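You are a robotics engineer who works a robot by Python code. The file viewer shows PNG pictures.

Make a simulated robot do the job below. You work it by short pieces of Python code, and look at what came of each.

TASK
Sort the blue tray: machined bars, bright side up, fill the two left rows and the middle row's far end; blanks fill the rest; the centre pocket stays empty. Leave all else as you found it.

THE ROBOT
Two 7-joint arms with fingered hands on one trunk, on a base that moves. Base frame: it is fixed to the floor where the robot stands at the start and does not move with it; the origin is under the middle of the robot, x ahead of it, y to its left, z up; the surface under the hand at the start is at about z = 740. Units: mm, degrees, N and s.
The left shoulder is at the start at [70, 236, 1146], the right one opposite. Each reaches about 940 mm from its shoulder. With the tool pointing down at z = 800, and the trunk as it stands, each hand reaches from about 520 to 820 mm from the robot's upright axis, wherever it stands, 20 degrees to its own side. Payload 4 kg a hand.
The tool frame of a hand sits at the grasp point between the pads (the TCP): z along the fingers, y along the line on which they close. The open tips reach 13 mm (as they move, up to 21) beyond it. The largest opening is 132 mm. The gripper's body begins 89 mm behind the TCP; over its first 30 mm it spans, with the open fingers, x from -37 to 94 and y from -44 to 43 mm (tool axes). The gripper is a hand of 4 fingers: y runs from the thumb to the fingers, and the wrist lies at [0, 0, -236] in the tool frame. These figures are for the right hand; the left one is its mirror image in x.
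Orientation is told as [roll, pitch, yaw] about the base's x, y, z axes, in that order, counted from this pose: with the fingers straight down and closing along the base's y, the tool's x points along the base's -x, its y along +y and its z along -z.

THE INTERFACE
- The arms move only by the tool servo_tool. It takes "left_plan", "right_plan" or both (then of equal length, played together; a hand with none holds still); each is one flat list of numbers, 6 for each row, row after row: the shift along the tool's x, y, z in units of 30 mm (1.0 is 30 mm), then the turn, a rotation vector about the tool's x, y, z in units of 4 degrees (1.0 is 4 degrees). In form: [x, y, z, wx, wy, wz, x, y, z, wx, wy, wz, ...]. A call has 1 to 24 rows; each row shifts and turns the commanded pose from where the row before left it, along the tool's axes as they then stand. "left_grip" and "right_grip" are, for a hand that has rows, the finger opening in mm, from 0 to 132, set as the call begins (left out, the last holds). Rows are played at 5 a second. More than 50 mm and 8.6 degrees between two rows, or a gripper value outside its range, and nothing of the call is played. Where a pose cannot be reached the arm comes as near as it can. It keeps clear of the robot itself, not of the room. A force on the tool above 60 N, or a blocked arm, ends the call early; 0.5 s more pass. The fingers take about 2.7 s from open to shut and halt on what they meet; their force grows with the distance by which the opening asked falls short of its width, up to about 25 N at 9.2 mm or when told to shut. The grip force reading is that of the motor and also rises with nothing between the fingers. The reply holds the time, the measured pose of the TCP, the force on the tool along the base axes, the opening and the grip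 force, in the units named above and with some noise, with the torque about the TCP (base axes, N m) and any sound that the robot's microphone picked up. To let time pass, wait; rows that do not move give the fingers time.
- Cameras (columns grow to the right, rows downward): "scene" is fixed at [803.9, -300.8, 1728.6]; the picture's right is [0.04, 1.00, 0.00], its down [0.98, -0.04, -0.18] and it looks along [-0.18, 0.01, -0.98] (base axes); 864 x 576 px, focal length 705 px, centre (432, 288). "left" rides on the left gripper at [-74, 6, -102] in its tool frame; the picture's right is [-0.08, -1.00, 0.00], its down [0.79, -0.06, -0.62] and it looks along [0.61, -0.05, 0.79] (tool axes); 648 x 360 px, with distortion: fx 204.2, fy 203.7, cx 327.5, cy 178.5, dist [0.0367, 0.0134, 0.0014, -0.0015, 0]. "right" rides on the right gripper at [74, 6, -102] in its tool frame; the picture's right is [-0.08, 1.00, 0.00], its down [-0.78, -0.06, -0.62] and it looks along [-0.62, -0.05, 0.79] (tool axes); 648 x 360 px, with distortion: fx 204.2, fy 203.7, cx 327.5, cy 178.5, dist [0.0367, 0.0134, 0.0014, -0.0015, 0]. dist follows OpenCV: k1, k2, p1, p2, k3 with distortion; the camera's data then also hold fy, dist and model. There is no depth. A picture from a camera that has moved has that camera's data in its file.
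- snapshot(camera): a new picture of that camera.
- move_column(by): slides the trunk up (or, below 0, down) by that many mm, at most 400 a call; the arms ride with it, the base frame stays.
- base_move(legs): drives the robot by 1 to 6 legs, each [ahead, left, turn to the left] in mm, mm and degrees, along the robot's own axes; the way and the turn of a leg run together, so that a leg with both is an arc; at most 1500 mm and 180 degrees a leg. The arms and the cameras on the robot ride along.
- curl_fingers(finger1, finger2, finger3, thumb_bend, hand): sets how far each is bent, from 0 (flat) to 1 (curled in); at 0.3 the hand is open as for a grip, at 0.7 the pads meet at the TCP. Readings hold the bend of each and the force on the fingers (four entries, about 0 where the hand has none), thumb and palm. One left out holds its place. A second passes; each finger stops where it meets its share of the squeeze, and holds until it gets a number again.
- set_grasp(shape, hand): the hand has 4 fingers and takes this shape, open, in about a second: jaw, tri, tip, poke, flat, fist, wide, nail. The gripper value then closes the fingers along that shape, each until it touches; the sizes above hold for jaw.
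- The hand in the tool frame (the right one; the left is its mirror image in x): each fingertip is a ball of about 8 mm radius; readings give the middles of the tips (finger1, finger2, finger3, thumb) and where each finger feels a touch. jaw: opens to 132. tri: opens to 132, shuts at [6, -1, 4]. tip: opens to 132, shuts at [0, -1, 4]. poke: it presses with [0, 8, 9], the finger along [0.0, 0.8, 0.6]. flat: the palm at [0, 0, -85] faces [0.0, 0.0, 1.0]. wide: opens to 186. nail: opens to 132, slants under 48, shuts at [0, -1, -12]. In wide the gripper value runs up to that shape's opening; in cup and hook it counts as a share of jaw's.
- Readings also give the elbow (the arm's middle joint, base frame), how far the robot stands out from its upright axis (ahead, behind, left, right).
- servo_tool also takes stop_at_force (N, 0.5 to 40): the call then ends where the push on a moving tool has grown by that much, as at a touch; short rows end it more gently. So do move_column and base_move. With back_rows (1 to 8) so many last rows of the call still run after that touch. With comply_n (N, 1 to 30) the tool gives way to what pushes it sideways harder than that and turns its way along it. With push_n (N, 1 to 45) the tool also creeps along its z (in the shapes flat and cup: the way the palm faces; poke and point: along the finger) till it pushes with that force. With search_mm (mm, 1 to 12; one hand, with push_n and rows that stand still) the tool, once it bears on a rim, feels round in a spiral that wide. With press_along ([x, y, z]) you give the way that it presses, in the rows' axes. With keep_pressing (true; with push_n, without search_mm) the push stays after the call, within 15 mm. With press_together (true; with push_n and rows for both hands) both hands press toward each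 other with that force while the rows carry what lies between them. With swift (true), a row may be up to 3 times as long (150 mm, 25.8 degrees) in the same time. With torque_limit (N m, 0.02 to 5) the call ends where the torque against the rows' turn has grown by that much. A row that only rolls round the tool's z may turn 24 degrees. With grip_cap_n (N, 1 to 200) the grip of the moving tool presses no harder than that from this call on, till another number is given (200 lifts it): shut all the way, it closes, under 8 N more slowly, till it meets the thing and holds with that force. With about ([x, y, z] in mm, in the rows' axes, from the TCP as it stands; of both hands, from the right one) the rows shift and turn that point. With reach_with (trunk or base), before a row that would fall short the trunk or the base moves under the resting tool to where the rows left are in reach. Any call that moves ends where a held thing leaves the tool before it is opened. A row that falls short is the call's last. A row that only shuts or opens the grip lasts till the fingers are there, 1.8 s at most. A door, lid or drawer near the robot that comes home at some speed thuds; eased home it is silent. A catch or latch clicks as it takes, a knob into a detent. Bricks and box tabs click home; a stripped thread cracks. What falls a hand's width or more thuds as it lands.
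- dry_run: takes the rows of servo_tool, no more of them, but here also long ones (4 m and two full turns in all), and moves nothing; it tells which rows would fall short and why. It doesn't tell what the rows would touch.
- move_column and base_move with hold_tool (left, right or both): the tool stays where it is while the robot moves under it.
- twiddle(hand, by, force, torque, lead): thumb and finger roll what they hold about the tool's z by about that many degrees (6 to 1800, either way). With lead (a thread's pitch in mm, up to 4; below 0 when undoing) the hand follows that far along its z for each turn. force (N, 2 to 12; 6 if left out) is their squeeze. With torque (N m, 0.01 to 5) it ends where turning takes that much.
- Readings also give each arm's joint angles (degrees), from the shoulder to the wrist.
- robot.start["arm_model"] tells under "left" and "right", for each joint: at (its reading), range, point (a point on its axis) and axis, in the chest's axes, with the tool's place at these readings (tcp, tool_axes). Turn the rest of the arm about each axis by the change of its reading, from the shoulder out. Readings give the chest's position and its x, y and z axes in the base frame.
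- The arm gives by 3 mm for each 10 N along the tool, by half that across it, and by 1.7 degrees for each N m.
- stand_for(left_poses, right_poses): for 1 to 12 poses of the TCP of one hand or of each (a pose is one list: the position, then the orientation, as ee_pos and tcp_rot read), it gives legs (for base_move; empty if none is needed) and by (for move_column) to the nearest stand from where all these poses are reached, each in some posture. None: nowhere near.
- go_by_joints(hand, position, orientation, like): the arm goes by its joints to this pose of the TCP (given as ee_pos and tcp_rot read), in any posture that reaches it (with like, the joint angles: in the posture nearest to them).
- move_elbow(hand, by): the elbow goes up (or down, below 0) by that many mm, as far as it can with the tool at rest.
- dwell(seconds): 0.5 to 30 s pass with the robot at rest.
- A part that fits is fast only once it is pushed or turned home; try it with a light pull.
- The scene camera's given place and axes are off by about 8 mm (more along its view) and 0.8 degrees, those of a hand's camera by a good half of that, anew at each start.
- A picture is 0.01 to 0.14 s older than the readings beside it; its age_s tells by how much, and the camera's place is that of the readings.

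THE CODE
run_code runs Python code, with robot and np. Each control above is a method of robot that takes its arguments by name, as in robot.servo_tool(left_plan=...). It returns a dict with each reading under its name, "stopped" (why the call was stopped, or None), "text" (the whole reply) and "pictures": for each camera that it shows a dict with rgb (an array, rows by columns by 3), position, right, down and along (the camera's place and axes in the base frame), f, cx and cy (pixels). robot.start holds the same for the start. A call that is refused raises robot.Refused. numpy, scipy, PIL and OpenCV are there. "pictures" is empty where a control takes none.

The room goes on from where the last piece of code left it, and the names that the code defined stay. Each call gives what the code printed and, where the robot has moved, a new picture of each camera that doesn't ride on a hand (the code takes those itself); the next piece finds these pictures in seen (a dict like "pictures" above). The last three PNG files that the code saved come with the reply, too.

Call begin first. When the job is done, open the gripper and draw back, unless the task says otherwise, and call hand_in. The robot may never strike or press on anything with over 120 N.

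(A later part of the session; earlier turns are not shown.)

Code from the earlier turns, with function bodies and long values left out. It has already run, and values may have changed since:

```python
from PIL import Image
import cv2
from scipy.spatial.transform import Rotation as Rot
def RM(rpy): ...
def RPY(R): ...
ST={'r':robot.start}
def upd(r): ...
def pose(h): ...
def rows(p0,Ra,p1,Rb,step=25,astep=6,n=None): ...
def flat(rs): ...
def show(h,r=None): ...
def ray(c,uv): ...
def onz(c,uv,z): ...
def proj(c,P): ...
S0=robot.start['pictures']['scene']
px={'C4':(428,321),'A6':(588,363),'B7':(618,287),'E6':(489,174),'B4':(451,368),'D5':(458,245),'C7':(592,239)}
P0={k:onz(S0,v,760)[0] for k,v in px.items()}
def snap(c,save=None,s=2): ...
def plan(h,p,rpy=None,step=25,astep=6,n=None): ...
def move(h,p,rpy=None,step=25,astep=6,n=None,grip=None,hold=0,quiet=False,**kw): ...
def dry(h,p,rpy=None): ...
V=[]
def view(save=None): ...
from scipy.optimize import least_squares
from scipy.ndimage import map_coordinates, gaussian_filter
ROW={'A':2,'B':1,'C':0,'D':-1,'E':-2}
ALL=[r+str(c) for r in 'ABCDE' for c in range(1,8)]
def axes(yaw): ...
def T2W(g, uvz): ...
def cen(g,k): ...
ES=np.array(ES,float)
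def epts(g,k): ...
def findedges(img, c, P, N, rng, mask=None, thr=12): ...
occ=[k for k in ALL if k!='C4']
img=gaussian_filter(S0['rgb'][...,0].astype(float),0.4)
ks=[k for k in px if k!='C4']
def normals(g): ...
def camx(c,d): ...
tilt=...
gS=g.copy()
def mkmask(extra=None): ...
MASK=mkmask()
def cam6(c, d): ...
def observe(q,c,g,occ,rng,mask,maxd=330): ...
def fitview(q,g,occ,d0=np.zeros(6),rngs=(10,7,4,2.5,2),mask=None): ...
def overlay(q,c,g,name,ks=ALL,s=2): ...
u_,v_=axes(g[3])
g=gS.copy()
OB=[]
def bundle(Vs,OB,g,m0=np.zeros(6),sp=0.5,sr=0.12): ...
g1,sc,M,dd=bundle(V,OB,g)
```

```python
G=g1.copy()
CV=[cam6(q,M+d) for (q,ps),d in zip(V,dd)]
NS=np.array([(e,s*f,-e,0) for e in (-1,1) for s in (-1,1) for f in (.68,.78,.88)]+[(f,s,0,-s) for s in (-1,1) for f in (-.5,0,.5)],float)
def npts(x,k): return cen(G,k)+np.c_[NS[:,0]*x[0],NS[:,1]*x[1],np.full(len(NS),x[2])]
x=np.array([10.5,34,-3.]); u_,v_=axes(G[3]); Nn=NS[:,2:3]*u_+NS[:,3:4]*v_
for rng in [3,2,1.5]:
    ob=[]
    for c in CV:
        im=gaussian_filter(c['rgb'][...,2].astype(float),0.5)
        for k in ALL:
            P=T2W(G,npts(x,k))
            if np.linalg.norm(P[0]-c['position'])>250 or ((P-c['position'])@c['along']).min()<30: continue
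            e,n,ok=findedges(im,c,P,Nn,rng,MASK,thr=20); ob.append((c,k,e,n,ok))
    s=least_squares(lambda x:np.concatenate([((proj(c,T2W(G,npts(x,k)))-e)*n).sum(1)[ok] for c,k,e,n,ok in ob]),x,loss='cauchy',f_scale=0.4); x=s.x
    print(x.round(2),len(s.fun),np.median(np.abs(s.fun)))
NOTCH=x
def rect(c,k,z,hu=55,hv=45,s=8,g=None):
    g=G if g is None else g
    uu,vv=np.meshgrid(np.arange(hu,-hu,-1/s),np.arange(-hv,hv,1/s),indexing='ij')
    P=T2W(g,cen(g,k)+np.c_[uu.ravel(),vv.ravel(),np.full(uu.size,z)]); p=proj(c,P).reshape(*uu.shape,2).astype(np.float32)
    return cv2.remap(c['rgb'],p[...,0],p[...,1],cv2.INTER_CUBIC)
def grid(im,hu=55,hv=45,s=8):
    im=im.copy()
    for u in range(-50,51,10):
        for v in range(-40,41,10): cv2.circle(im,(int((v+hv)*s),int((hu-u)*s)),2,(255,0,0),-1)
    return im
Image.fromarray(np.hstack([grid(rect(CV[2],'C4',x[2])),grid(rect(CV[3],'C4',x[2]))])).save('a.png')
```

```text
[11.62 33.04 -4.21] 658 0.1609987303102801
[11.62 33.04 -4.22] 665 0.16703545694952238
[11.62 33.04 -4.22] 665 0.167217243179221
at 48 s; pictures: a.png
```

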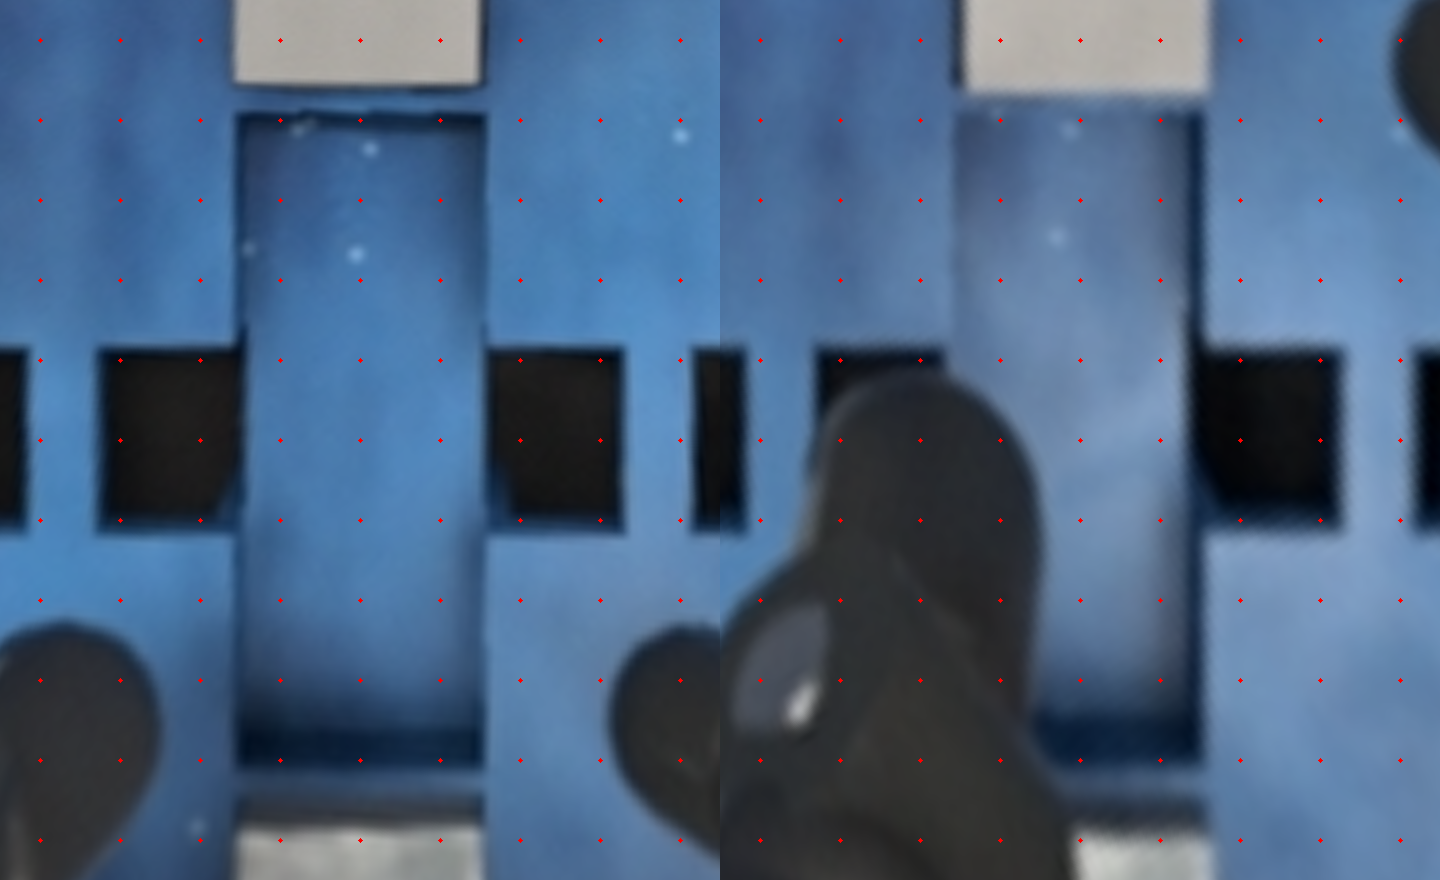

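```python
YAW=float(G[3])
def W(k,du=0,dv=0,dz=0): return T2W(G,cen(G,k)+[du,dv,dz])[0]
def toT(P):
    u,v=axes(G[3]); d=np.atleast_2d(P)-G[:3]; return np.c_[d@u,d@v,d[:,2]]
move('right',W('B4',dz=55),[0,0,YAW],hold=3,grip=34)
r=upd(robot.dwell(seconds=0.6)); print(r['right_fingertips'],r['right_gripper_width'])
q,ps=view()
CT=dict(q); CT['position']=np.array([74.,6,-102])
p,R=ps
print(R.T@(q['position']-p),R.T@q['right'],R.T@q['down'],R.T@q['along'])
# mean nominal mount
Ms=[(R.T@(qq['position']-p),R.T@np.c_[qq['right'],qq['down'],qq['along']]) for qq,(p,R) in V+[(q,ps)]]
print(np.array([m[0] for m in Ms]).round(1)); print(np.mean([m[1] for m in Ms],0).round(4))
im=cv2.resize(q['rgb'][120:260,200:460],None,fx=6,fy=6,interpolation=cv2.INTER_CUBIC); Image.fromarray(im).save('a.png')
```

```text
right t 50.6 pos [742.1, -266.2, 811.3] rot [-0.1, 0.0, -66.3] F [-0.1, -0.1, 0.5] w 35.0 gf 0.0 stopped None
[[22.5, 101.4, -10.5], [-0.8, 25.2, 5.0], [-23.2, 101.2, -9.8], [0.7, -25.9, 3.1]] 35.0
[  73.70984975    6.15605986 -101.03970001] [-0.07799198  0.99692804 -0.00200385] [-0.78628896 -0.06279374 -0.61481994] [-0.61299253 -0.04650558  0.78875344]
[[  73.5    7.1 -102. ]
 [  75.3    5.6 -100.5]
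 [  74.1    7.6 -100.5]
 [  74.1    6.3 -102.2]
 [  73.     6.8 -102.5]
 [  75.3    6.3 -101.9]
 [  72.4    6.1 -100.3]
 [  73.9    6.8 -101.4]
 [  73.7    6.2 -101. ]]
[[-0.0776 -0.7847 -0.615 ]
 [ 0.997  -0.0616 -0.0473]
 [-0.0008 -0.6168  0.7871]]
at 51 s; pictures: scene, a.png
```

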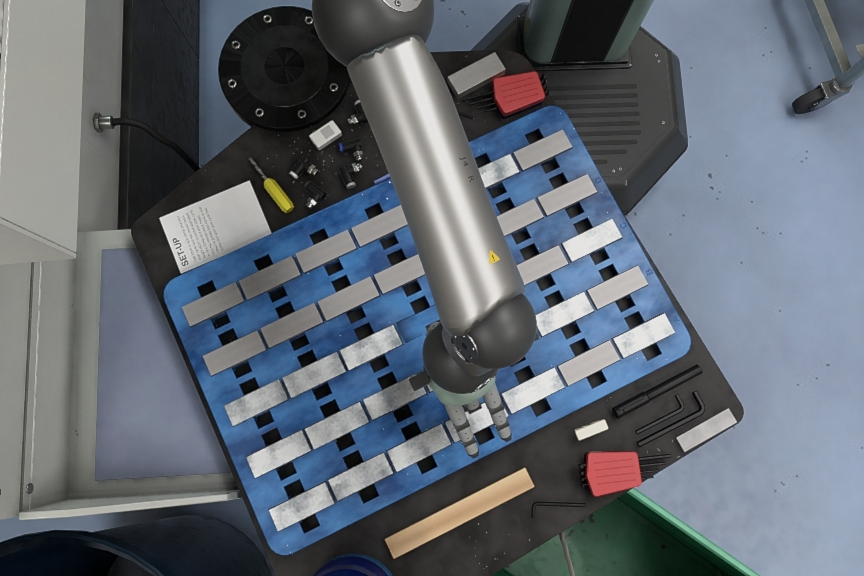

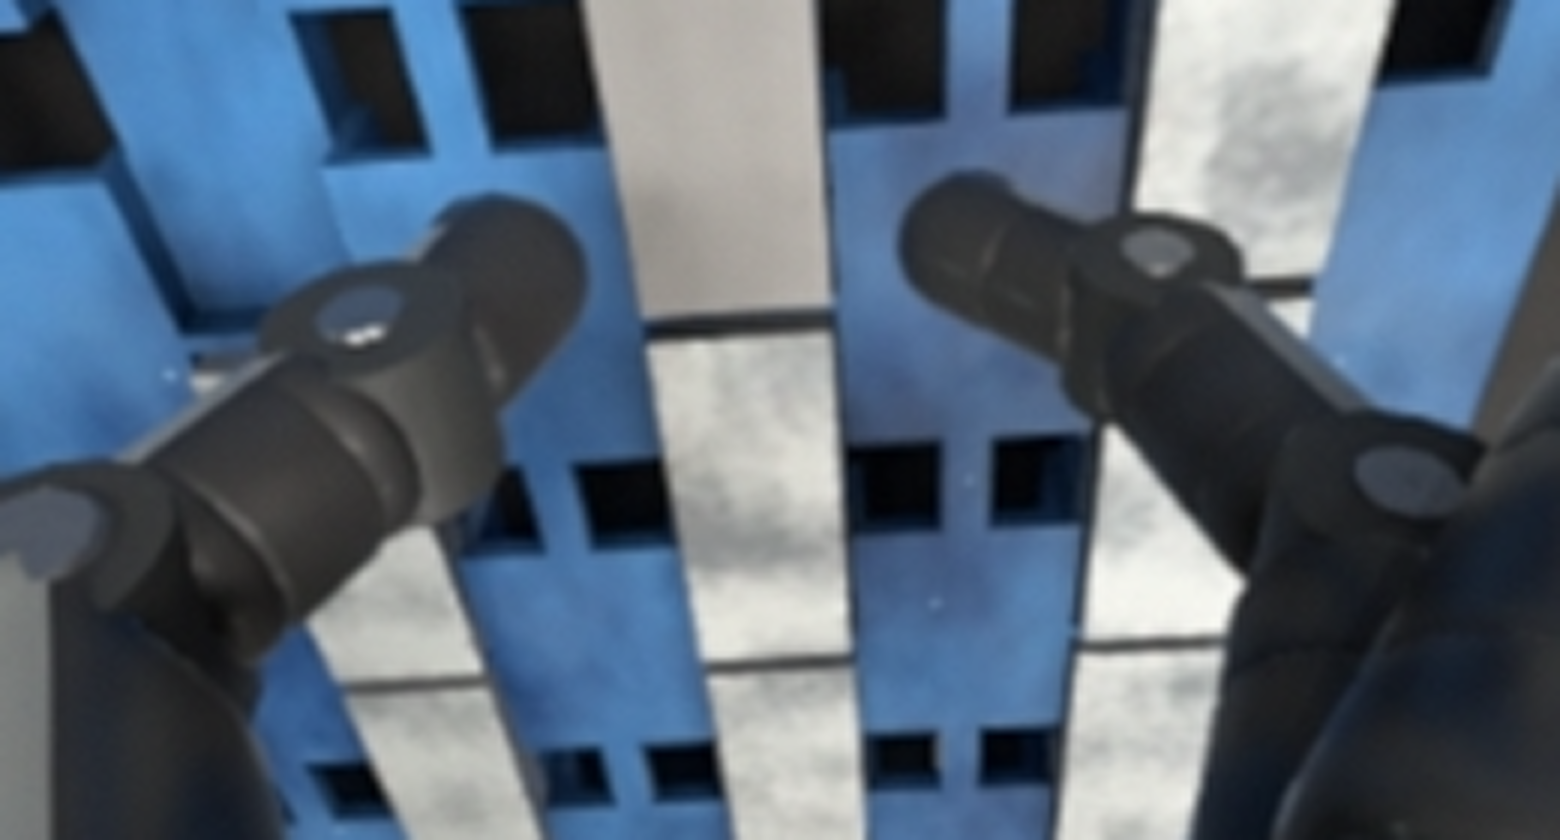

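```python
Bm=np.mean([m[1] for m in Ms],0); U_,_,Vt=np.linalg.svd(Bm); Bm=U_@Vt; Pm=np.array([74.,6.3,-101.7])
def toolcam(q,M):
    c=dict(q); c['position']=Pm.copy(); c['right'],c['down'],c['along']=Bm.T; return cam6(c,M)
CT=toolcam(q,M)
def onx(c,uv,x):
    d=ray(c,uv); return c['position']+d*((x-c['position'][0])/d[:,:1])
def cp(a,b): return ((a+.5)/6-.5+200,(b+.5)/6-.5+120)
for n,a,x in [('thumb tip',(497,280),0),('thumb IP',(360,315),10),('finger tip',(972,243),0),('finger DIP',(1155,250),8),('f PIP',(1408,482),9),('t MP',(40,520),11)]:
    print(n,onx(CT,cp(*a),x).round(1))
print(proj(CT,np.array(r['right_fingertips'],float))[[1,3]], cp(972,243),cp(497,280))
for i in range(4):
    qq=robot.snapshot(camera='right')['pictures']['right']; print(qq['position'],qq['along'])
move('right',W('B4',dz=30),[0,0,YAW],hold=5,grip=4)
print(ST['r']['right_fingertips'])
r=move('right',W('B4',dz=4),[0,0,YAW],step=1.5,stop_at_force=2.5); print(r['text'])
```

```text
thumb tip [[  0.  -26.4   9.6]]
thumb IP [[ 10.  -33.7  -9.5]]
finger tip [[ 0.  25.9 10.5]]
finger DIP [[ 8.  40.8 -4.8]]
f PIP [[  9.   50.3 -37.7]]
t MP [[ 11.  -51.1 -35.1]]
[[361.67047783 165.9440345 ]
 [281.16744184 171.16298114]] (361.58333333333337, 160.08333333333334) (282.4166666666667, 166.25)
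[ 718.2 -196.1  912.4] [ 0.2031 -0.5818 -0.7876]
[ 718.2 -196.1  912.4] [ 0.2031 -0.5818 -0.7876]
[ 718.2 -196.1  912.4] [ 0.2031 -0.5818 -0.7876]
[ 718.2 -196.1  912.4] [ 0.2031 -0.5818 -0.7876]
right t 52.9 pos [736.0, -267.8, 786.7] rot [-0.1, 0.0, -66.3] F [-0.9, 0.4, 0.5] w 7.0 gf 0.1 stopped None
[[22.7, 100.7, -9.7], [0.6, 12.7, 5.2], [-22.8, 100.5, -9.3], [0.5, -12.0, 3.0]]
right t 55.3 pos [733.7, -266.5, 778.2] rot [-0.1, 0.0, -66.3] F [-1.0, 0.1, 0.8] w 4.5 gf 0.1 stopped stopped in row 9 (right hand): the force on the tool changed by as much as was asked; the commanded pose now lies on the row's line, as far along as the tool got
clock: 55.3
left_ee_pos: [530.9, 289.5, 918.8]
left_tcp_rot: [-0.2, 0.0, 30.1]
left_contact_force: [0.6, 0.0, -0.1]
left_moment: [-0.02, -0.01, -0.01]
left_gripper_width: 30.7
left_gripper_force: 0.1
left_shape: tip
left_bend: [0.01, 0.61, 0.02, 0.6]
left_finger forces: [0.0, 0.1, 0.1, 0.0, 0.0, 0.0]
left_fingertips: [[-23.0, 103.3, -12.0], [-0.1, 23.3, 5.5], [23.1, 101.4, -11.0], [0.6, -24.2, 2.8]]
left_joint angles: [128.4, 46.4, -120.8, 124.7, -74.0, 19.9, -75.6]
left_elbow: [372.3, 524.7, 1294.7]
right_ee_pos: [733.7, -266.5, 778.2]
right_tcp_rot: [-0.1, 0.0, -66.3]
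right_contact_force: [-1.0, 0.1, 0.8]
right_moment: [0.05, -0.01, 0.0]
right_gripper_width: 4.5
right_gripper_force: 0.1
right_shape: tip
right_bend: [0.01, 0.69, 0.01, 0.68]
right_finger forces: [0.1, 1.1, 0.1, 0.1, 0.1, 0.0]
right_fingertips: [[23.0, 102.8, -12.3], [-0.1, 9.5, 4.3], [-23.7, 102.0, -13.1], [0.5, -12.0, 3.0]]
right_touch: [-, [-0.9, 7.8, 14.5], -, -]
right_joint angles: [101.6, 31.6, -126.3, 66.5, -65.5, 20.6, 102.5]
right_elbow: [467.1, -335.9, 1190.3]
right joints allow a turn about the tool's z of: [80.0, -280.0]
trunk travel left (down, up): [-623.0, 317.0]
robot x, y, heading: [89.7, 59.8, -0.1]
stands out: [761.0, 288.0, 547.0, 479.0]
chest position: [93.7, 59.1, 1143.7]
chest axes: [[1.0, -0.0008, -0.0037], [0.0008, 1.0, 0.0], [0.0037, 0.0, 1.0]]
stopped in row 9 (right hand): the force on the tool changed by as much as was asked; the commanded pose now lies on the row's line, as far along as the tool got
at 55 s; pictures: scene
```

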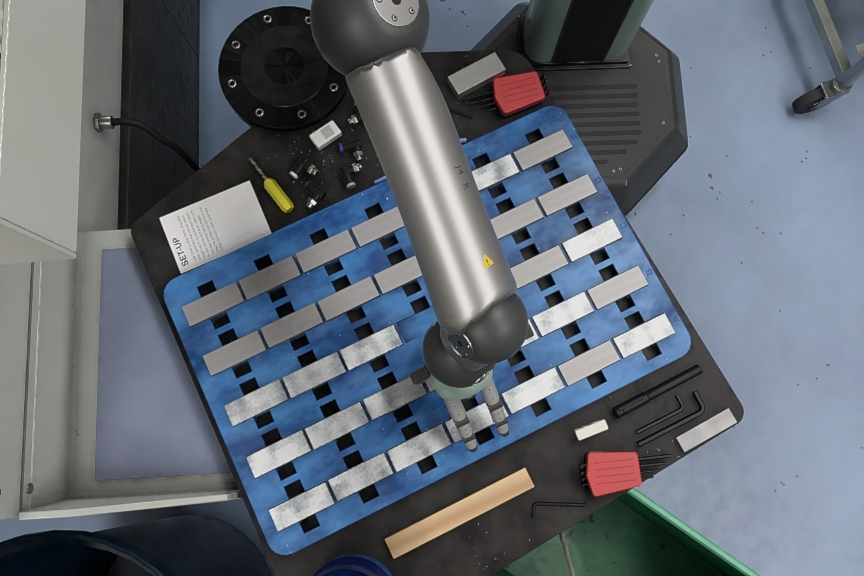

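```python
def rel(h,d,n=1,hold=3,rot=(0,0,0),grip=None,**kw):
    row=list(np.array(d,float)/30/n)+list(np.array(rot,float)/4/n)
    a={h+'_plan':flat([row]*n+[[0]*6]*hold)}
    if grip is not None: a[h+'_grip']=grip
    return upd(getattr(robot,'servo_tool')(**a,**kw))
DZ=6.2
G=g1.copy(); G[2]+=DZ
M=M.copy(); M[:3]+=Bm.T@np.array([0,0,-DZ]); print(M)
CT=toolcam(q,M); BT=np.c_[CT['right'],CT['down'],CT['along']]; PT=CT['position']
RT=RM([0,0,YAW])
def loc(occ,mask=None,save=None,rngs=(5,3,2,1.5),pr=True):
    q=robot.snapshot(camera='right')['pictures']['right']
    d,o,f=fitview(q,G,occ,d0=M,rngs=rngs,mask=mask)
    c=cam6(q,d); R=np.c_[c['right'],c['down'],c['along']]@BT.T; p=c['position']-R@PT
    c0=cam6(q,M); Rk=np.c_[c0['right'],c0['down'],c0['along']]@BT.T; pk=c0['position']-Rk@PT
    out=dict(q=q,c=c,p=p,R=R,t=toT(p)[0],rv=np.degrees(Rot.from_matrix(RT.T@R).as_rotvec()),tk=toT(pk)[0],rvk=np.degrees(Rot.from_matrix(RT.T@Rk).as_rotvec()),o=o,f=f)
    if pr: print('vis',out['t'].round(2),out['rv'].round(2),'kin',out['tk'].round(2),out['rvk'].round(2),'n',len(f),np.median(np.abs(f)).round(2))
    if save: overlay(q,c,G,save)
    return out
r=rel('right',[0,0,-20],n=3,hold=5,grip=34)
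print(cen(G,'B4'))
L=loc(occ)
for d in [(1,0,0),(1,0,0),(1,0,0),(-1,0,0),(-1,0,0),(-1,0,0),(0,1,0),(0,1,0),(0,1,0),(0,-1,0),(0,-1,0),(0,-1,0),(0,0,2),(0,0,2),(0,0,-2),(0,0,-2)]:
    r=rel('right',d); print(d,toT(r['right_ee_pos'])[0].round(1),end=' '); L=loc(occ)
```

```text
[ 2.85042976  2.72495204 -5.53617997 -0.32385848 -0.0007091   0.20709179]
[ 0.         74.69800834  0.        ]
vis [ 2.63 72.59 33.92] [0.08 0.03 0.03] kin [ 3.39 73.28 33.56] [0.09 0.02 0.05] n 257 0.24
(1, 0, 0) [ 2.9 73.3 33.1] vis [ 2.67 72.62 33.9 ] [0.08 0.03 0.03] kin [ 3.49 73.32 33.56] [0.1  0.02 0.05] n 257 0.23
(1, 0, 0) [ 3.9 73.5 35.7] vis [ 4.32 73.01 34.9 ] [0.07 0.03 0.05] kin [ 3.92 73.96 35.34] [0.06 0.04 0.06] n 260 0.24
(1, 0, 0) [ 5.2 71.5 35. ] vis [ 5.55 72.71 33.85] [0.1  0.05 0.04] kin [ 5.47 73.7  34.23] [ 0.08 -0.02 -0.03] n 257 0.24
(-1, 0, 0) [ 2.5 72.2 34.7] vis [ 3.6  71.09 33.99] [0.07 0.03 0.05] kin [ 2.2  72.74 33.8 ] [ 0.03 -0.01  0.07] n 257 0.21
(-1, 0, 0) [ 1.4 71.4 33.6] vis [ 2.19 71.81 34.01] [0.11 0.01 0.01] kin [ 2.37 72.5  33.9 ] [ 0.13 -0.    0.02] n 259 0.24
(-1, 0, 0) [-0.5 71.8 33.7] vis [ 1.07 71.53 35.01] [0.11 0.   0.04] kin [ 1.4  72.01 34.85] [0.03 0.02 0.01] n 260 0.21
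(0, 1, 0) [ 1.5 72.9 35.5] vis [ 1.98 72.15 35.09] [ 0.1  -0.    0.02] kin [ 1.65 72.16 35.55] [ 0.1  -0.04 -0.07] n 259 0.23
(0, 1, 0) [ 2.6 72.1 35. ] vis [ 1.89 72.35 34.14] [0.08 0.02 0.02] kin [ 1.6  72.2  33.16] [ 0.17 -0.12  0.  ] n 258 0.23
(0, 1, 0) [ 1.  74.3 35. ] vis [ 2.28 73.84 34.22] [0.08 0.02 0.03] kin [ 2.38 74.88 35.79] [ 0.1  -0.14  0.07] n 257 0.22
(0, -1, 0) [ 1.1 72.4 35.3] vis [ 1.72 72.71 34.2 ] [0.09 0.02 0.03] kin [ 1.95 74.18 33.49] [-0.02 -0.    0.04] n 259 0.22
(0, -1, 0) [ 1.5 73.1 36.4] vis [ 1.12 71.52 34.22] [0.1  0.01 0.03] kin [ 0.39 72.03 33.65] [ 0.08 -0.11  0.16] n 259 0.23
(0, -1, 0) [ 1.5 72.2 36.4] vis [ 1.38 70.78 35.27] [0.1  0.   0.03] kin [ 1.31 71.13 34.89] [0.14 0.01 0.09] n 260 0.21
(0, 0, 2) [ 0.8 71.2 33. ] vis [ 1.35 70.91 33.34] [0.09 0.01 0.01] kin [ 1.2  71.2  32.31] [ 0.03 -0.09  0.05] n 260 0.22
(0, 0, 2) [ 1.4 71.1 32.3] vis [ 1.3  71.12 31.38] [0.08 0.02 0.02] kin [ 0.36 70.51 31.75] [ 0.08 -0.04  0.02] n 262 0.19
(0, 0, -2) [ 0.5 71.3 33.5] vis [ 1.15 71.33 33.43] [0.1  0.03 0.03] kin [ 0.25 71.55 34.01] [ 0.1  -0.02  0.07] n 259 0.24
(0, 0, -2) [ 1.2 72.  36.7] vis [ 1.43 70.56 35.44] [0.11 0.   0.04] kin [ 1.51 70.59 36.08] [ 0.   -0.15  0.02] n 259 0.2
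at 72 s; pictures: scene
```

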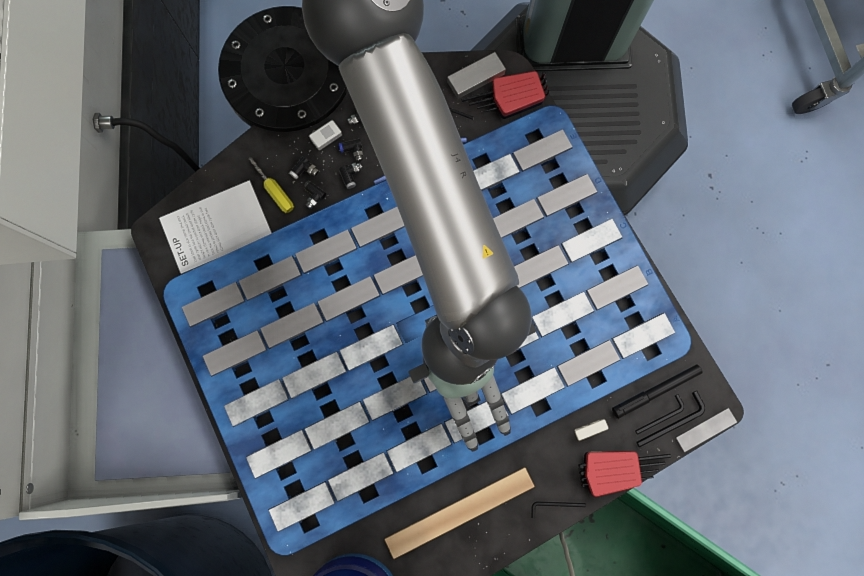

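```python
def stepto(L,t,rv=(0,0,0),hold=3,step=25,**kw):
    p1=T2W(G,t)[0]; R1=RT@Rot.from_rotvec(np.radians(rv)).as_matrix()
    rs=rows(L['p'],L['R'],p1,R1,step=step)+[[0]*6]*hold
    return upd(robot.servo_tool(right_plan=flat(rs),**kw))
def align(t,occ,rv=(0,0,0),tol=0.45,n=7,mask=None,L=None,ztol=1.5,pr=False):
    t=np.array(t,float)
    for i in range(n+1):
        L=loc(occ,mask,pr=pr); e=t-L['t']
        if (np.abs(e[:2]).max()<tol and abs(e[2])<ztol and np.abs(L['rv']-rv).max()<0.3) or i==n: break
        tt=L['t']+e*(1 if np.linalg.norm(e)>3 else 0.8)
        r=stepto(L,tt,rv,stop_at_force=4) if False else stepto(L,tt,rv)
        if r['stopped']: print(r['stopped']); break
    print('aligned',i,'err',(-e).round(2),'rv',L['rv'].round(2),'F',ST['r']['right_contact_force'])
    return L
def crop(q,name,box=(200,100,460,260),s=5):
    Image.fromarray(cv2.resize(q['rgb'][box[1]:box[3],box[0]:box[2]],None,fx=s,fy=s,interpolation=cv2.INTER_CUBIC)).save(name)
def fs(r=None):
    r=r or ST['r']
    print('F',r.get('right_mean force',r['right_contact_force']),'M',r['right_moment'],'w',r['right_gripper_width'],'ff',r['right_finger forces'],'tips',r['right_fingertips'][1],r['right_fingertips'][3],'touch',r.get('right_touch'),'|',r['stopped'])
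L=align(cen(G,'B4')+[0,0,17],occ); crop(L['q'],'a.png'); fs()
r=rel('right',[0,0,17],n=12,hold=2,stop_at_force=3); fs()
L=loc(occ); crop(L['q'],'b.png')
```

```text
aligned 5 err [-0.37 -0.34 -0.34] rv [0.28 0.09 0.01] F [-0.2, 0.6, 0.0]
F [-0.02, -0.23, -0.44] M [0.01, 0.0, -0.01] w 34.3 ff [0.0, 0.1, 0.0, 0.1, 0.1, 0.0] tips [-0.1, 24.5, 4.8] [-0.3, -26.8, 4.1] touch None | None
F [0.5, 0.5, 1.6] M [0.01, -0.04, 0.01] w 32.3 ff [0.1, 1.6, 0.1, 0.0, 1.7, 0.0] tips [0.4, 24.1, 5.2] [-0.3, -26.8, 4.1] touch [None, [0.1, 32.9, 7.3], None, [-0.6, -34.6, 7.3]] | stopped in row 12 (right hand): the force on the tool changed by as much as was asked; the commanded pose now lies on the row's line, as far along as the tool got
vis [ 0.91 75.2   2.59] [0.24 0.13 0.06] kin [ 1.31 74.2   2.43] [0.14 0.13 0.01] n 219 0.24
at 79 s; pictures: scene, a.png, b.png
```

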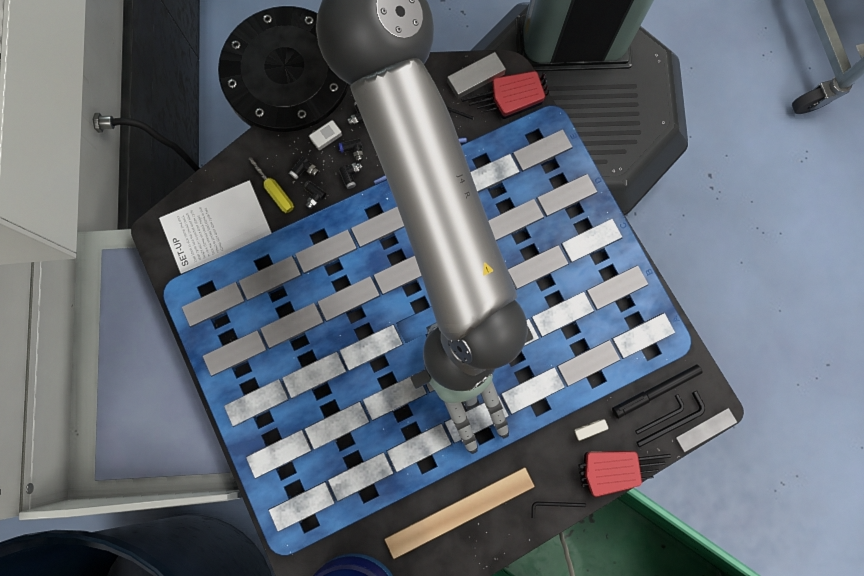

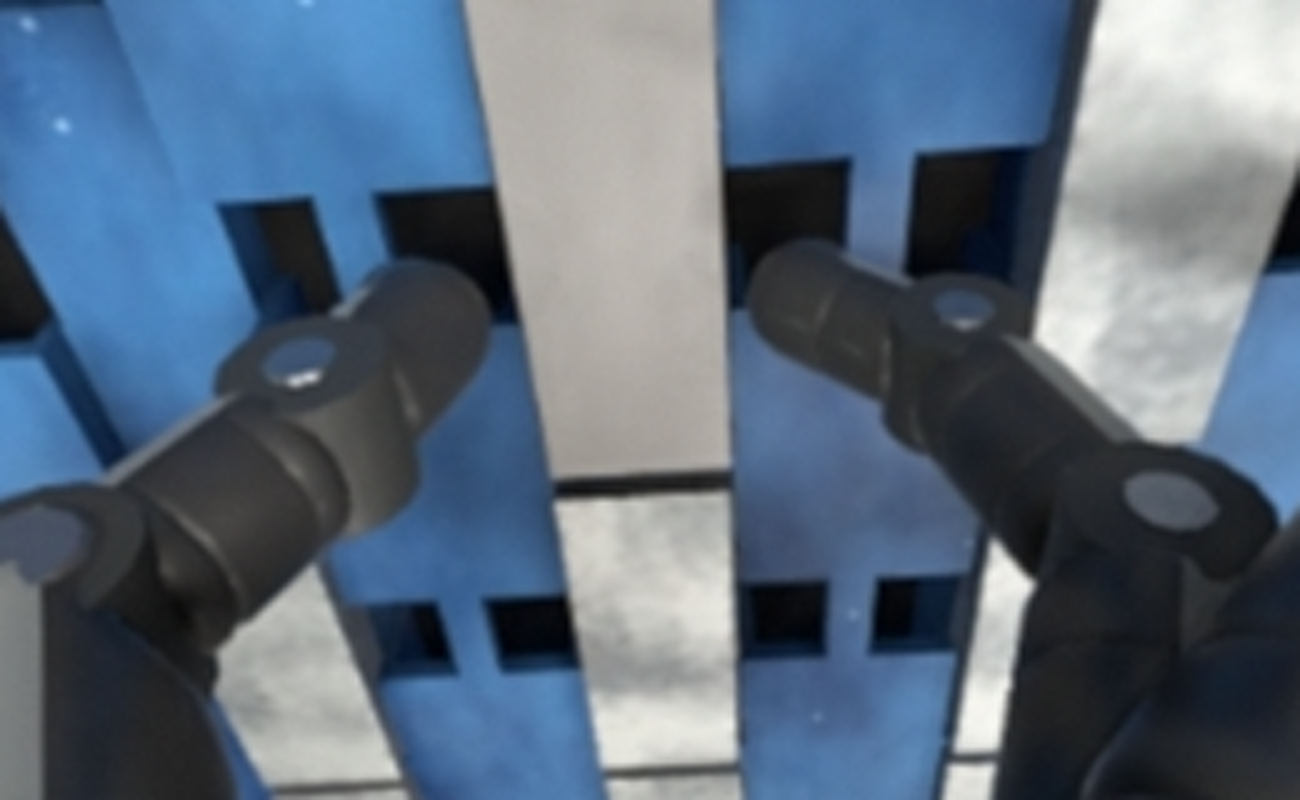

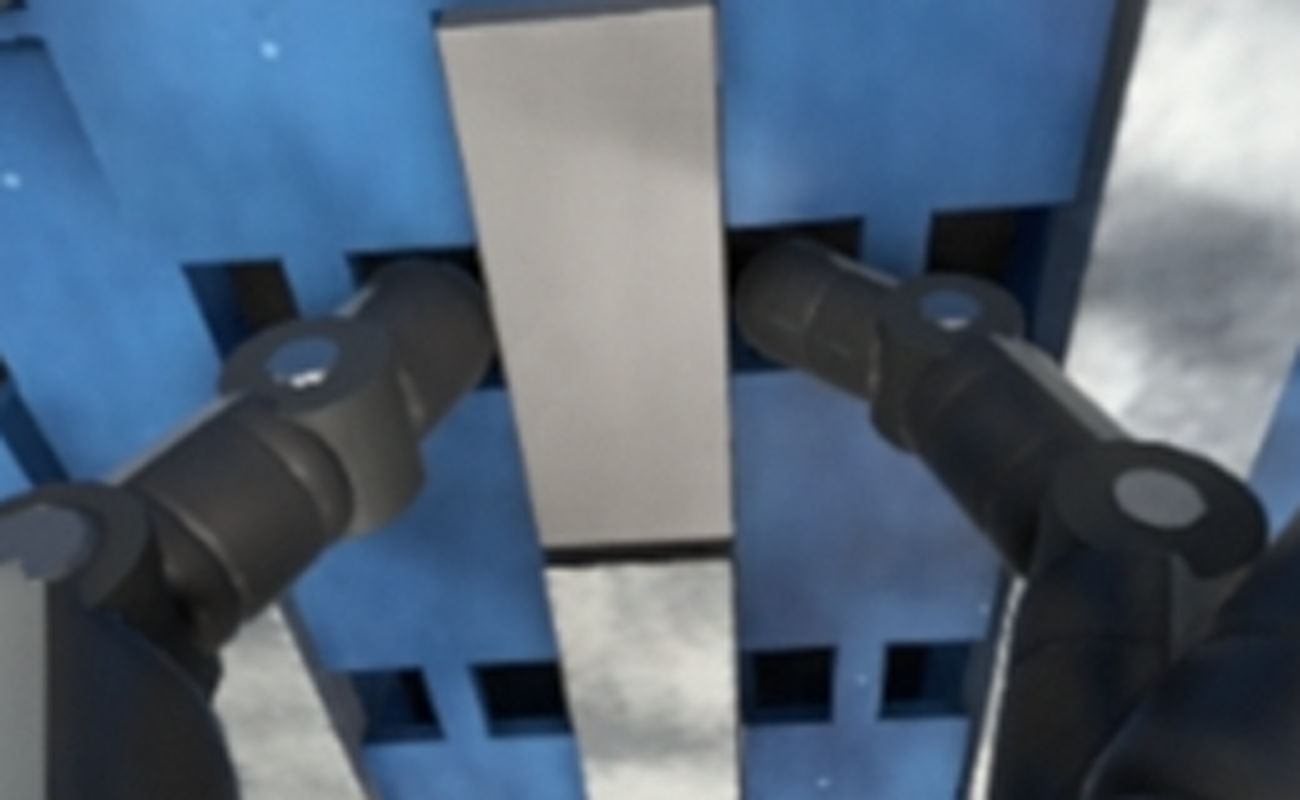

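```python
r=rel('right',[0,0,0],hold=4,grip=30); fs()
r=rel('right',[-0.4,0,2],n=4,hold=2,stop_at_force=3); fs()
L=loc(occ)
r=rel('right',[0,0,0],hold=6,grip=10,grip_cap_n=12); fs(); print(r['right_gripper_force'])
L=loc(occ); crop(L['q'],'a.png')
r=rel('right',[0,0,-4],n=3,hold=3); fs()
occ=[k for k in occ if k!='B4']
L=loc(occ); crop(L['q'],'b.png')
```

```text
F [0.51, 0.1, 1.05] M [0.0, 0.0, -0.01] w 29.6 ff [0.1, 0.6, 0.1, 0.1, 0.3, 0.0] tips [0.0, 22.7, 5.0] [0.7, -24.8, 3.8] touch [None, [0.3, 33.2, 7.1], None, [0.4, -19.4, 5.4]] | stopped in row 3 (right hand): the held thing left the tool; the commanded pose is now the measured one
F [-1.66, -0.17, 1.54] M [0.0, -0.04, 0.03] w 30.1 ff [0.0, 1.9, 0.0, 0.0, 0.8, 0.0] tips [0.2, 22.2, 5.2] [0.1, -23.7, 3.9] touch [None, [0.1, 31.2, 4.4], None, [-0.2, -23.1, 4.3]] | None
vis [ 0.1  74.64  0.48] [0.25 0.06 0.03] kin [-0.09 76.51  0.8 ] [0.14 0.   0.11] n 214 0.23
F [0.12, -0.14, 0.85] M [0.08, -0.16, -0.02] w 26.6 ff [2.5, 9.5, 2.5, 0.0, 12.5, 0.0] tips [-0.7, 19.8, 4.4] [-0.6, -21.9, 3.3] touch [[22.7, 87.1, 0.2], [0.4, 13.9, 4.8], [-22.9, 86.8, 0.5], [-0.1, -16.3, 3.0]] | None
12.3
vis [ 0.27 75.96  0.24] [0.05 0.13 0.02] kin [-0.38 75.74 -0.02] [0.02 0.01 0.  ] n 204 0.34
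F [1.1, 0.62, 1.18] M [0.06, -0.13, -0.03] w 26.9 ff [1.1, 10.7, 1.2, 0.1, 10.8, 0.0] tips [-0.7, 19.8, 4.4] [-0.6, -21.9, 3.3] touch [[23.1, 87.1, 4.9], [-0.6, 14.8, 4.7], [-23.1, 88.5, 4.5], [0.3, -15.2, 2.4]] | None
vis [ 0.69 75.81  4.86] [-0.05  0.12  0.06] kin [ 1.08 77.54  4.27] [-0.14  0.08 -0.03] n 206 0.29
at 85 s; pictures: scene, a.png, b.png
```

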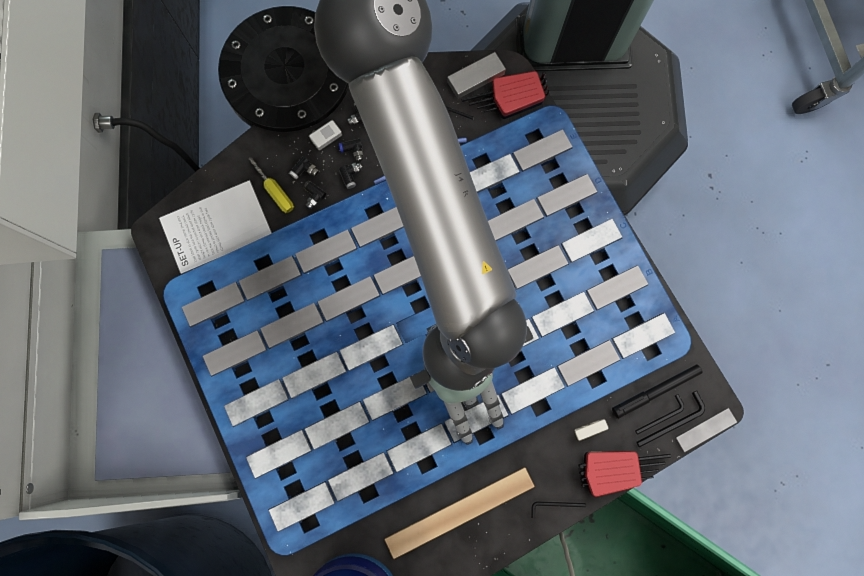

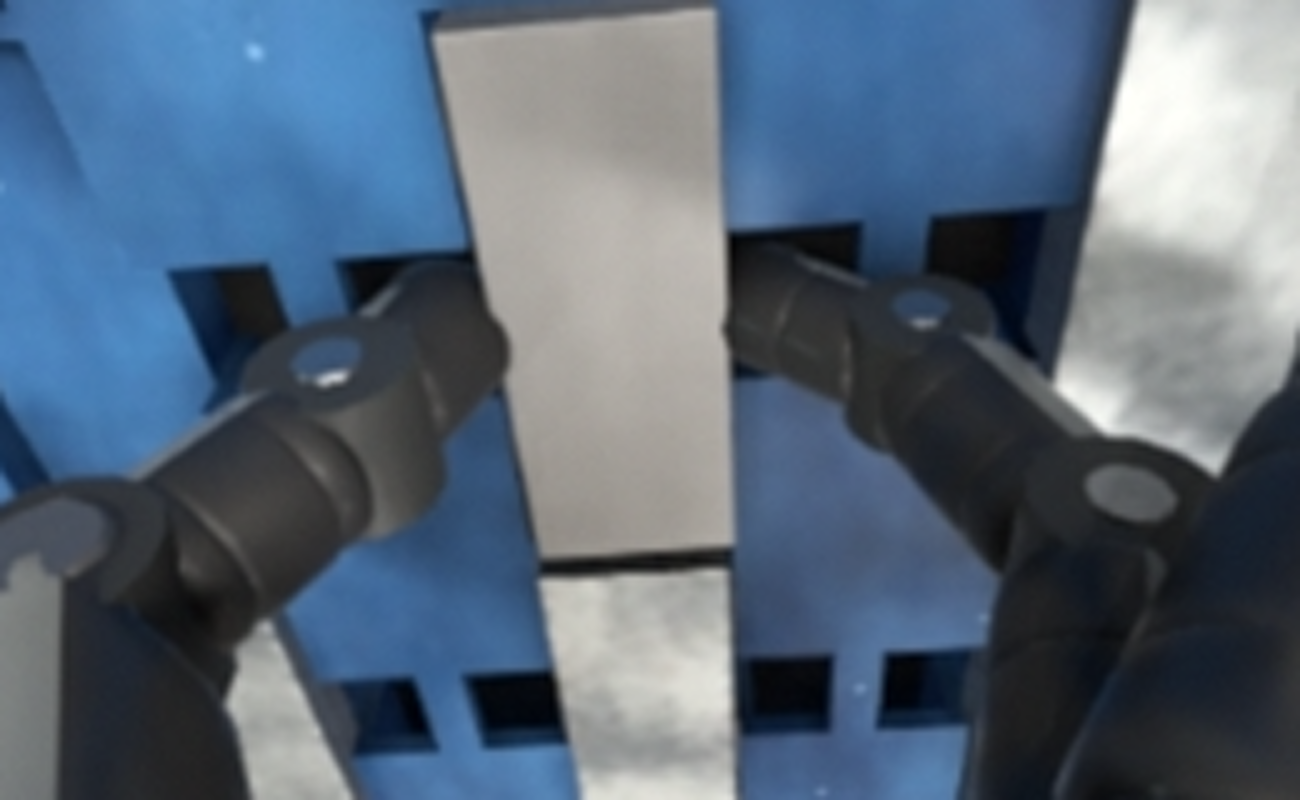

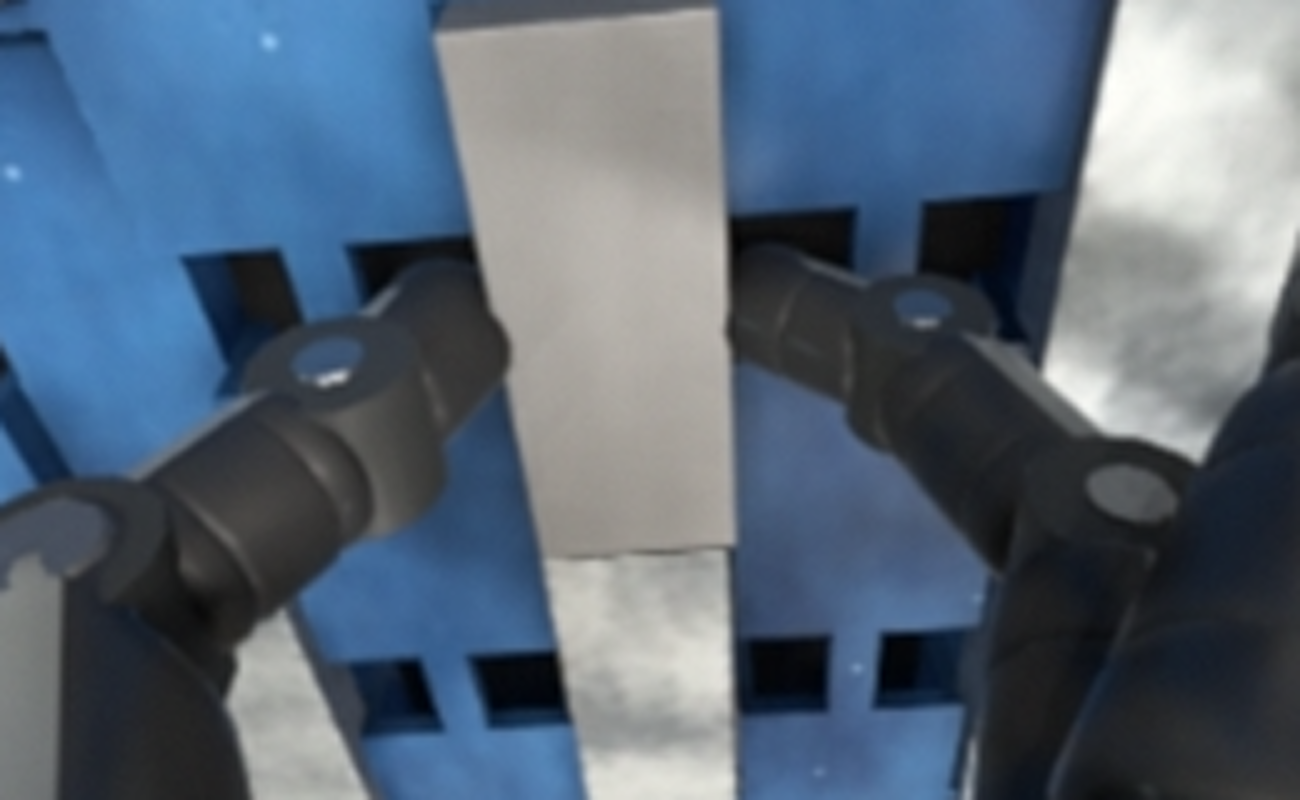

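```python
print(r['right_fingertips'],r['right_bend'])
r=rel('right',[0,0,-8],n=4,hold=0); fs()
r=rel('right',[0,0,-18],n=3,hold=4); fs(); print(r['right_fingertips'],r['right_bend'])
# held bar pose in tool frame: x,y,z of top-face centre, rotations about tool x,y,z
HS=np.array([(s,e,0,e) for e in (-1,1) for s in (.95,.85,.75,.65,.55,.45,.35,-.45,-.55,-.65,-.75,-.85,-.93)]+[(e,s,e,0) for e in (-1,1) for s in (-.75,-.5,-.25,0,.25,.5,.75)],float)
def barT(b,pts): return np.array(b[:3])+np.atleast_2d(pts)@Rot.from_rotvec(np.radians(b[3:])).as_matrix().T
def heldfit(q,b0=np.zeros(6),save=None,rngs=(4,2.5,1.5)):
    b=np.array(b0,float); im=gaussian_filter(q['rgb'][...,0].astype(float),0.5)
    Lp=np.c_[HS[:,0]*G[6]/2,HS[:,1]*G[7]/2,np.zeros(len(HS))]; N=np.c_[HS[:,2:4],np.zeros(len(HS))]
    for rng in rngs:
        e,n,ok=findedges(im,CT,barT(b,Lp),N,rng,None,thr=8)
        s=least_squares(lambda b:np.r_[((proj(CT,barT(b,Lp))-e)*n).sum(1)[ok],b[3]*0.1],b,loss='cauchy',f_scale=0.4); b=s.x
    print('held',b.round(2),'n',ok.sum(),np.median(np.abs(s.fun)).round(2))
    if save:
        S=5;im=cv2.resize(q['rgb'],None,fx=S,fy=S,interpolation=cv2.INTER_CUBIC).copy()
        for p in (proj(CT,barT(b,Lp))+.5)*S-.5: cv2.circle(im,(int(p[0]),int(p[1])),2,(255,0,0),-1)
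        Image.fromarray(im[70*S:250*S,190*S:470*S]).save(save)
    return b
MASKH=mkmask(extra=[(280,85),(350,82),(354,218),(302,220)])
L=loc(occ,MASKH,save='a.png'); b=heldfit(L['q'],save='b.png')
```

```text
[[23.4, 88.9, -2.3], [-0.7, 19.8, 4.4], [-23.2, 90.2, -1.9], [-0.6, -21.9, 3.3]] [0.14, 0.63, 0.14, 0.62]
F [-0.3, -0.3, -0.8] M [0.04, 0.03, 0.0] w 26.9 ff [0.0, 10.7, 0.0, 0.0, 10.7, 0.0] tips [-0.7, 19.8, 4.4] [-0.6, -21.9, 3.3] touch [None, [0.2, 15.4, 4.5], None, [0.2, -14.3, 3.4]] | None
F [0.05, -0.09, -0.63] M [0.02, 0.03, -0.01] w 26.9 ff [0.0, 10.8, 0.0, 0.1, 10.8, 0.0] tips [-0.7, 19.8, 4.4] [-0.6, -21.9, 3.3] touch [None, [0.5, 15.2, 5.4], None, [-0.5, -14.2, 2.5]] | None
[[22.7, 81.6, 3.4], [-0.7, 19.8, 4.4], [-23.1, 78.2, 4.0], [-0.6, -21.9, 3.3]] [0.23, 0.63, 0.26, 0.62]
vis [ 0.44 75.75 29.1 ] [0.22 0.14 0.04] kin [ 0.59 76.93 29.34] [0.29 0.06 0.1 ] n 233 0.21
held [-0.15  0.1  -0.44  1.39  0.18 -0.02] n 34 0.08
at 88 s; pictures: scene, a.png, b.png
```

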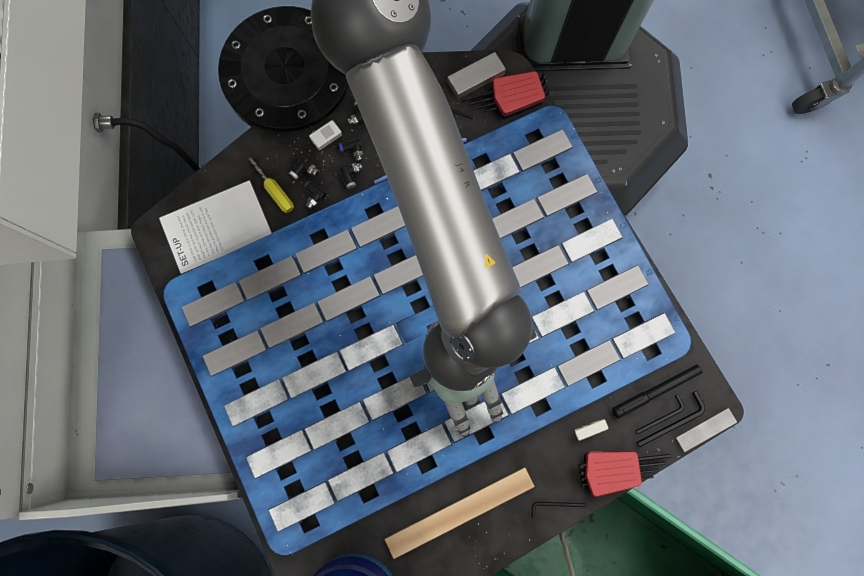

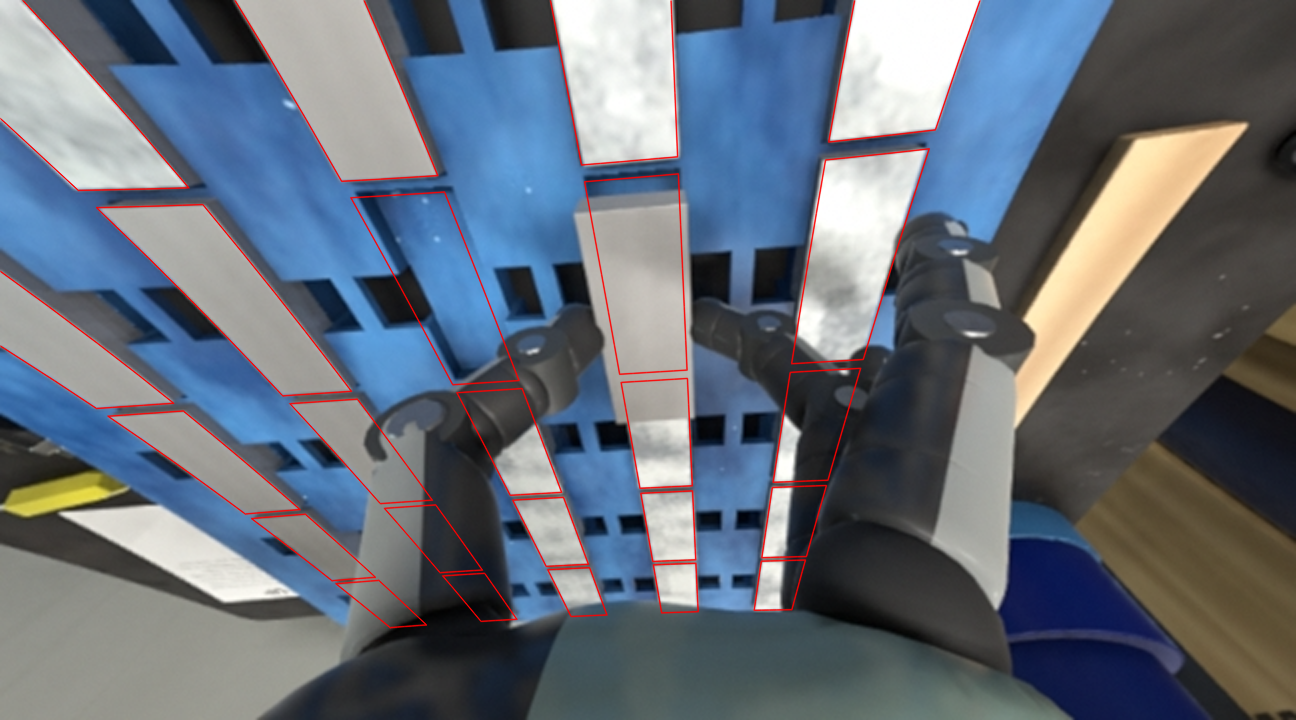

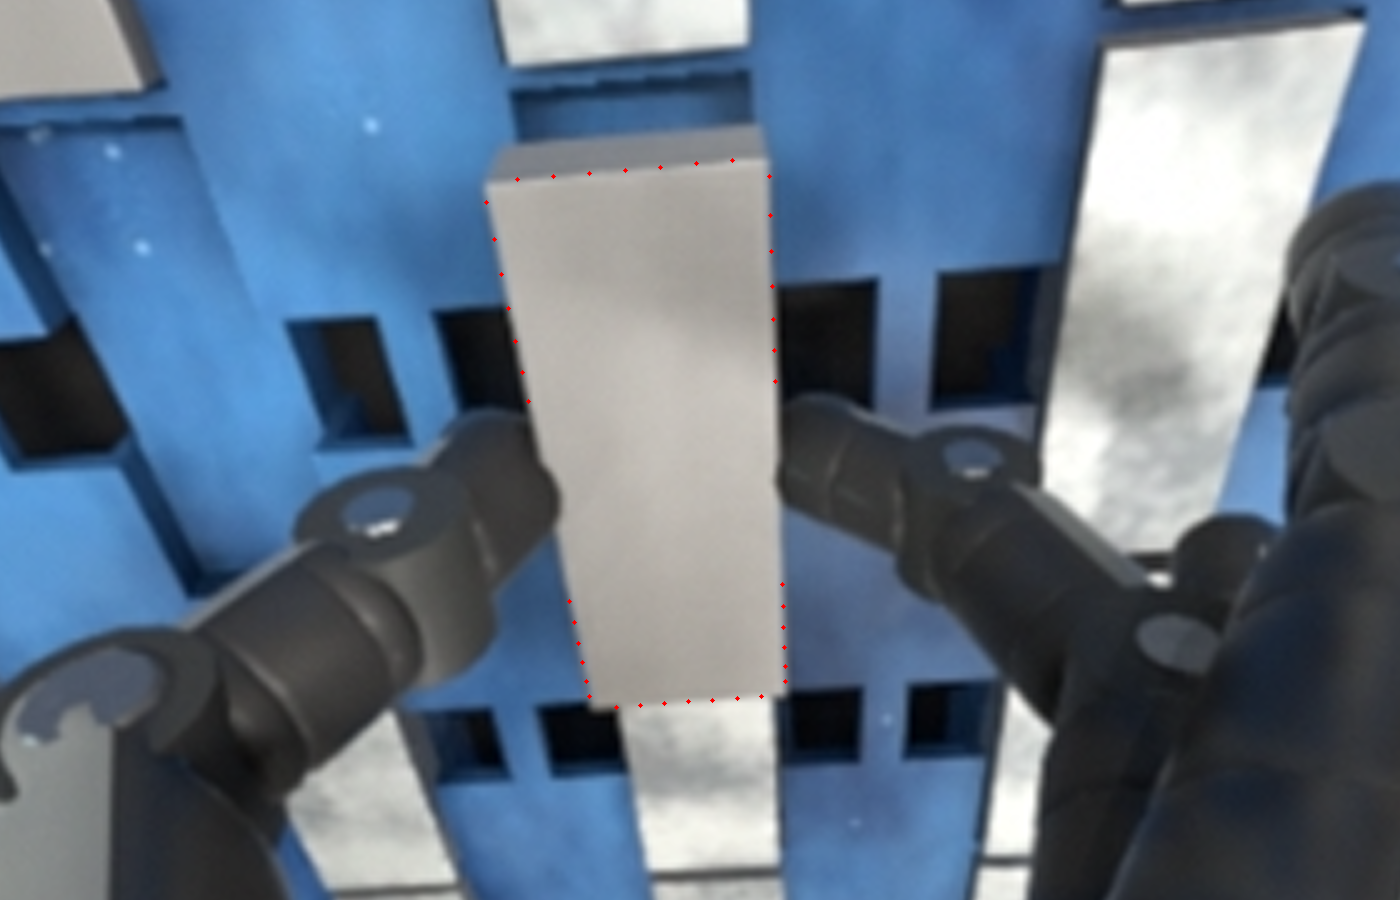

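```python
r=upd(robot.dwell(seconds=1)); print(r['right_fingertips'],r['right_bend'])
r=rel('right',[0,0,0],hold=5,grip=22); fs(); print(r['right_fingertips'],r['right_bend'])
```

```text
[[22.7, 81.6, 3.4], [-0.7, 19.8, 4.4], [-23.1, 78.2, 4.0], [-0.6, -21.9, 3.3]] [0.23, 0.63, 0.26, 0.62]
F [0.14, -0.12, -0.87] M [0.0, -0.01, 0.0] w 26.9 ff [0.1, 10.7, 0.1, 0.0, 10.8, 0.0] tips [-0.7, 19.8, 4.4] [-0.6, -21.9, 3.3] touch [None, [0.2, 15.3, 5.1], None, [0.6, -14.8, 3.2]] | None
[[22.7, 81.6, 3.4], [-0.7, 19.8, 4.4], [-23.1, 78.2, 4.0], [-0.6, -21.9, 3.3]] [0.23, 0.63, 0.26, 0.62]
at 90 s; pictures: scene
```

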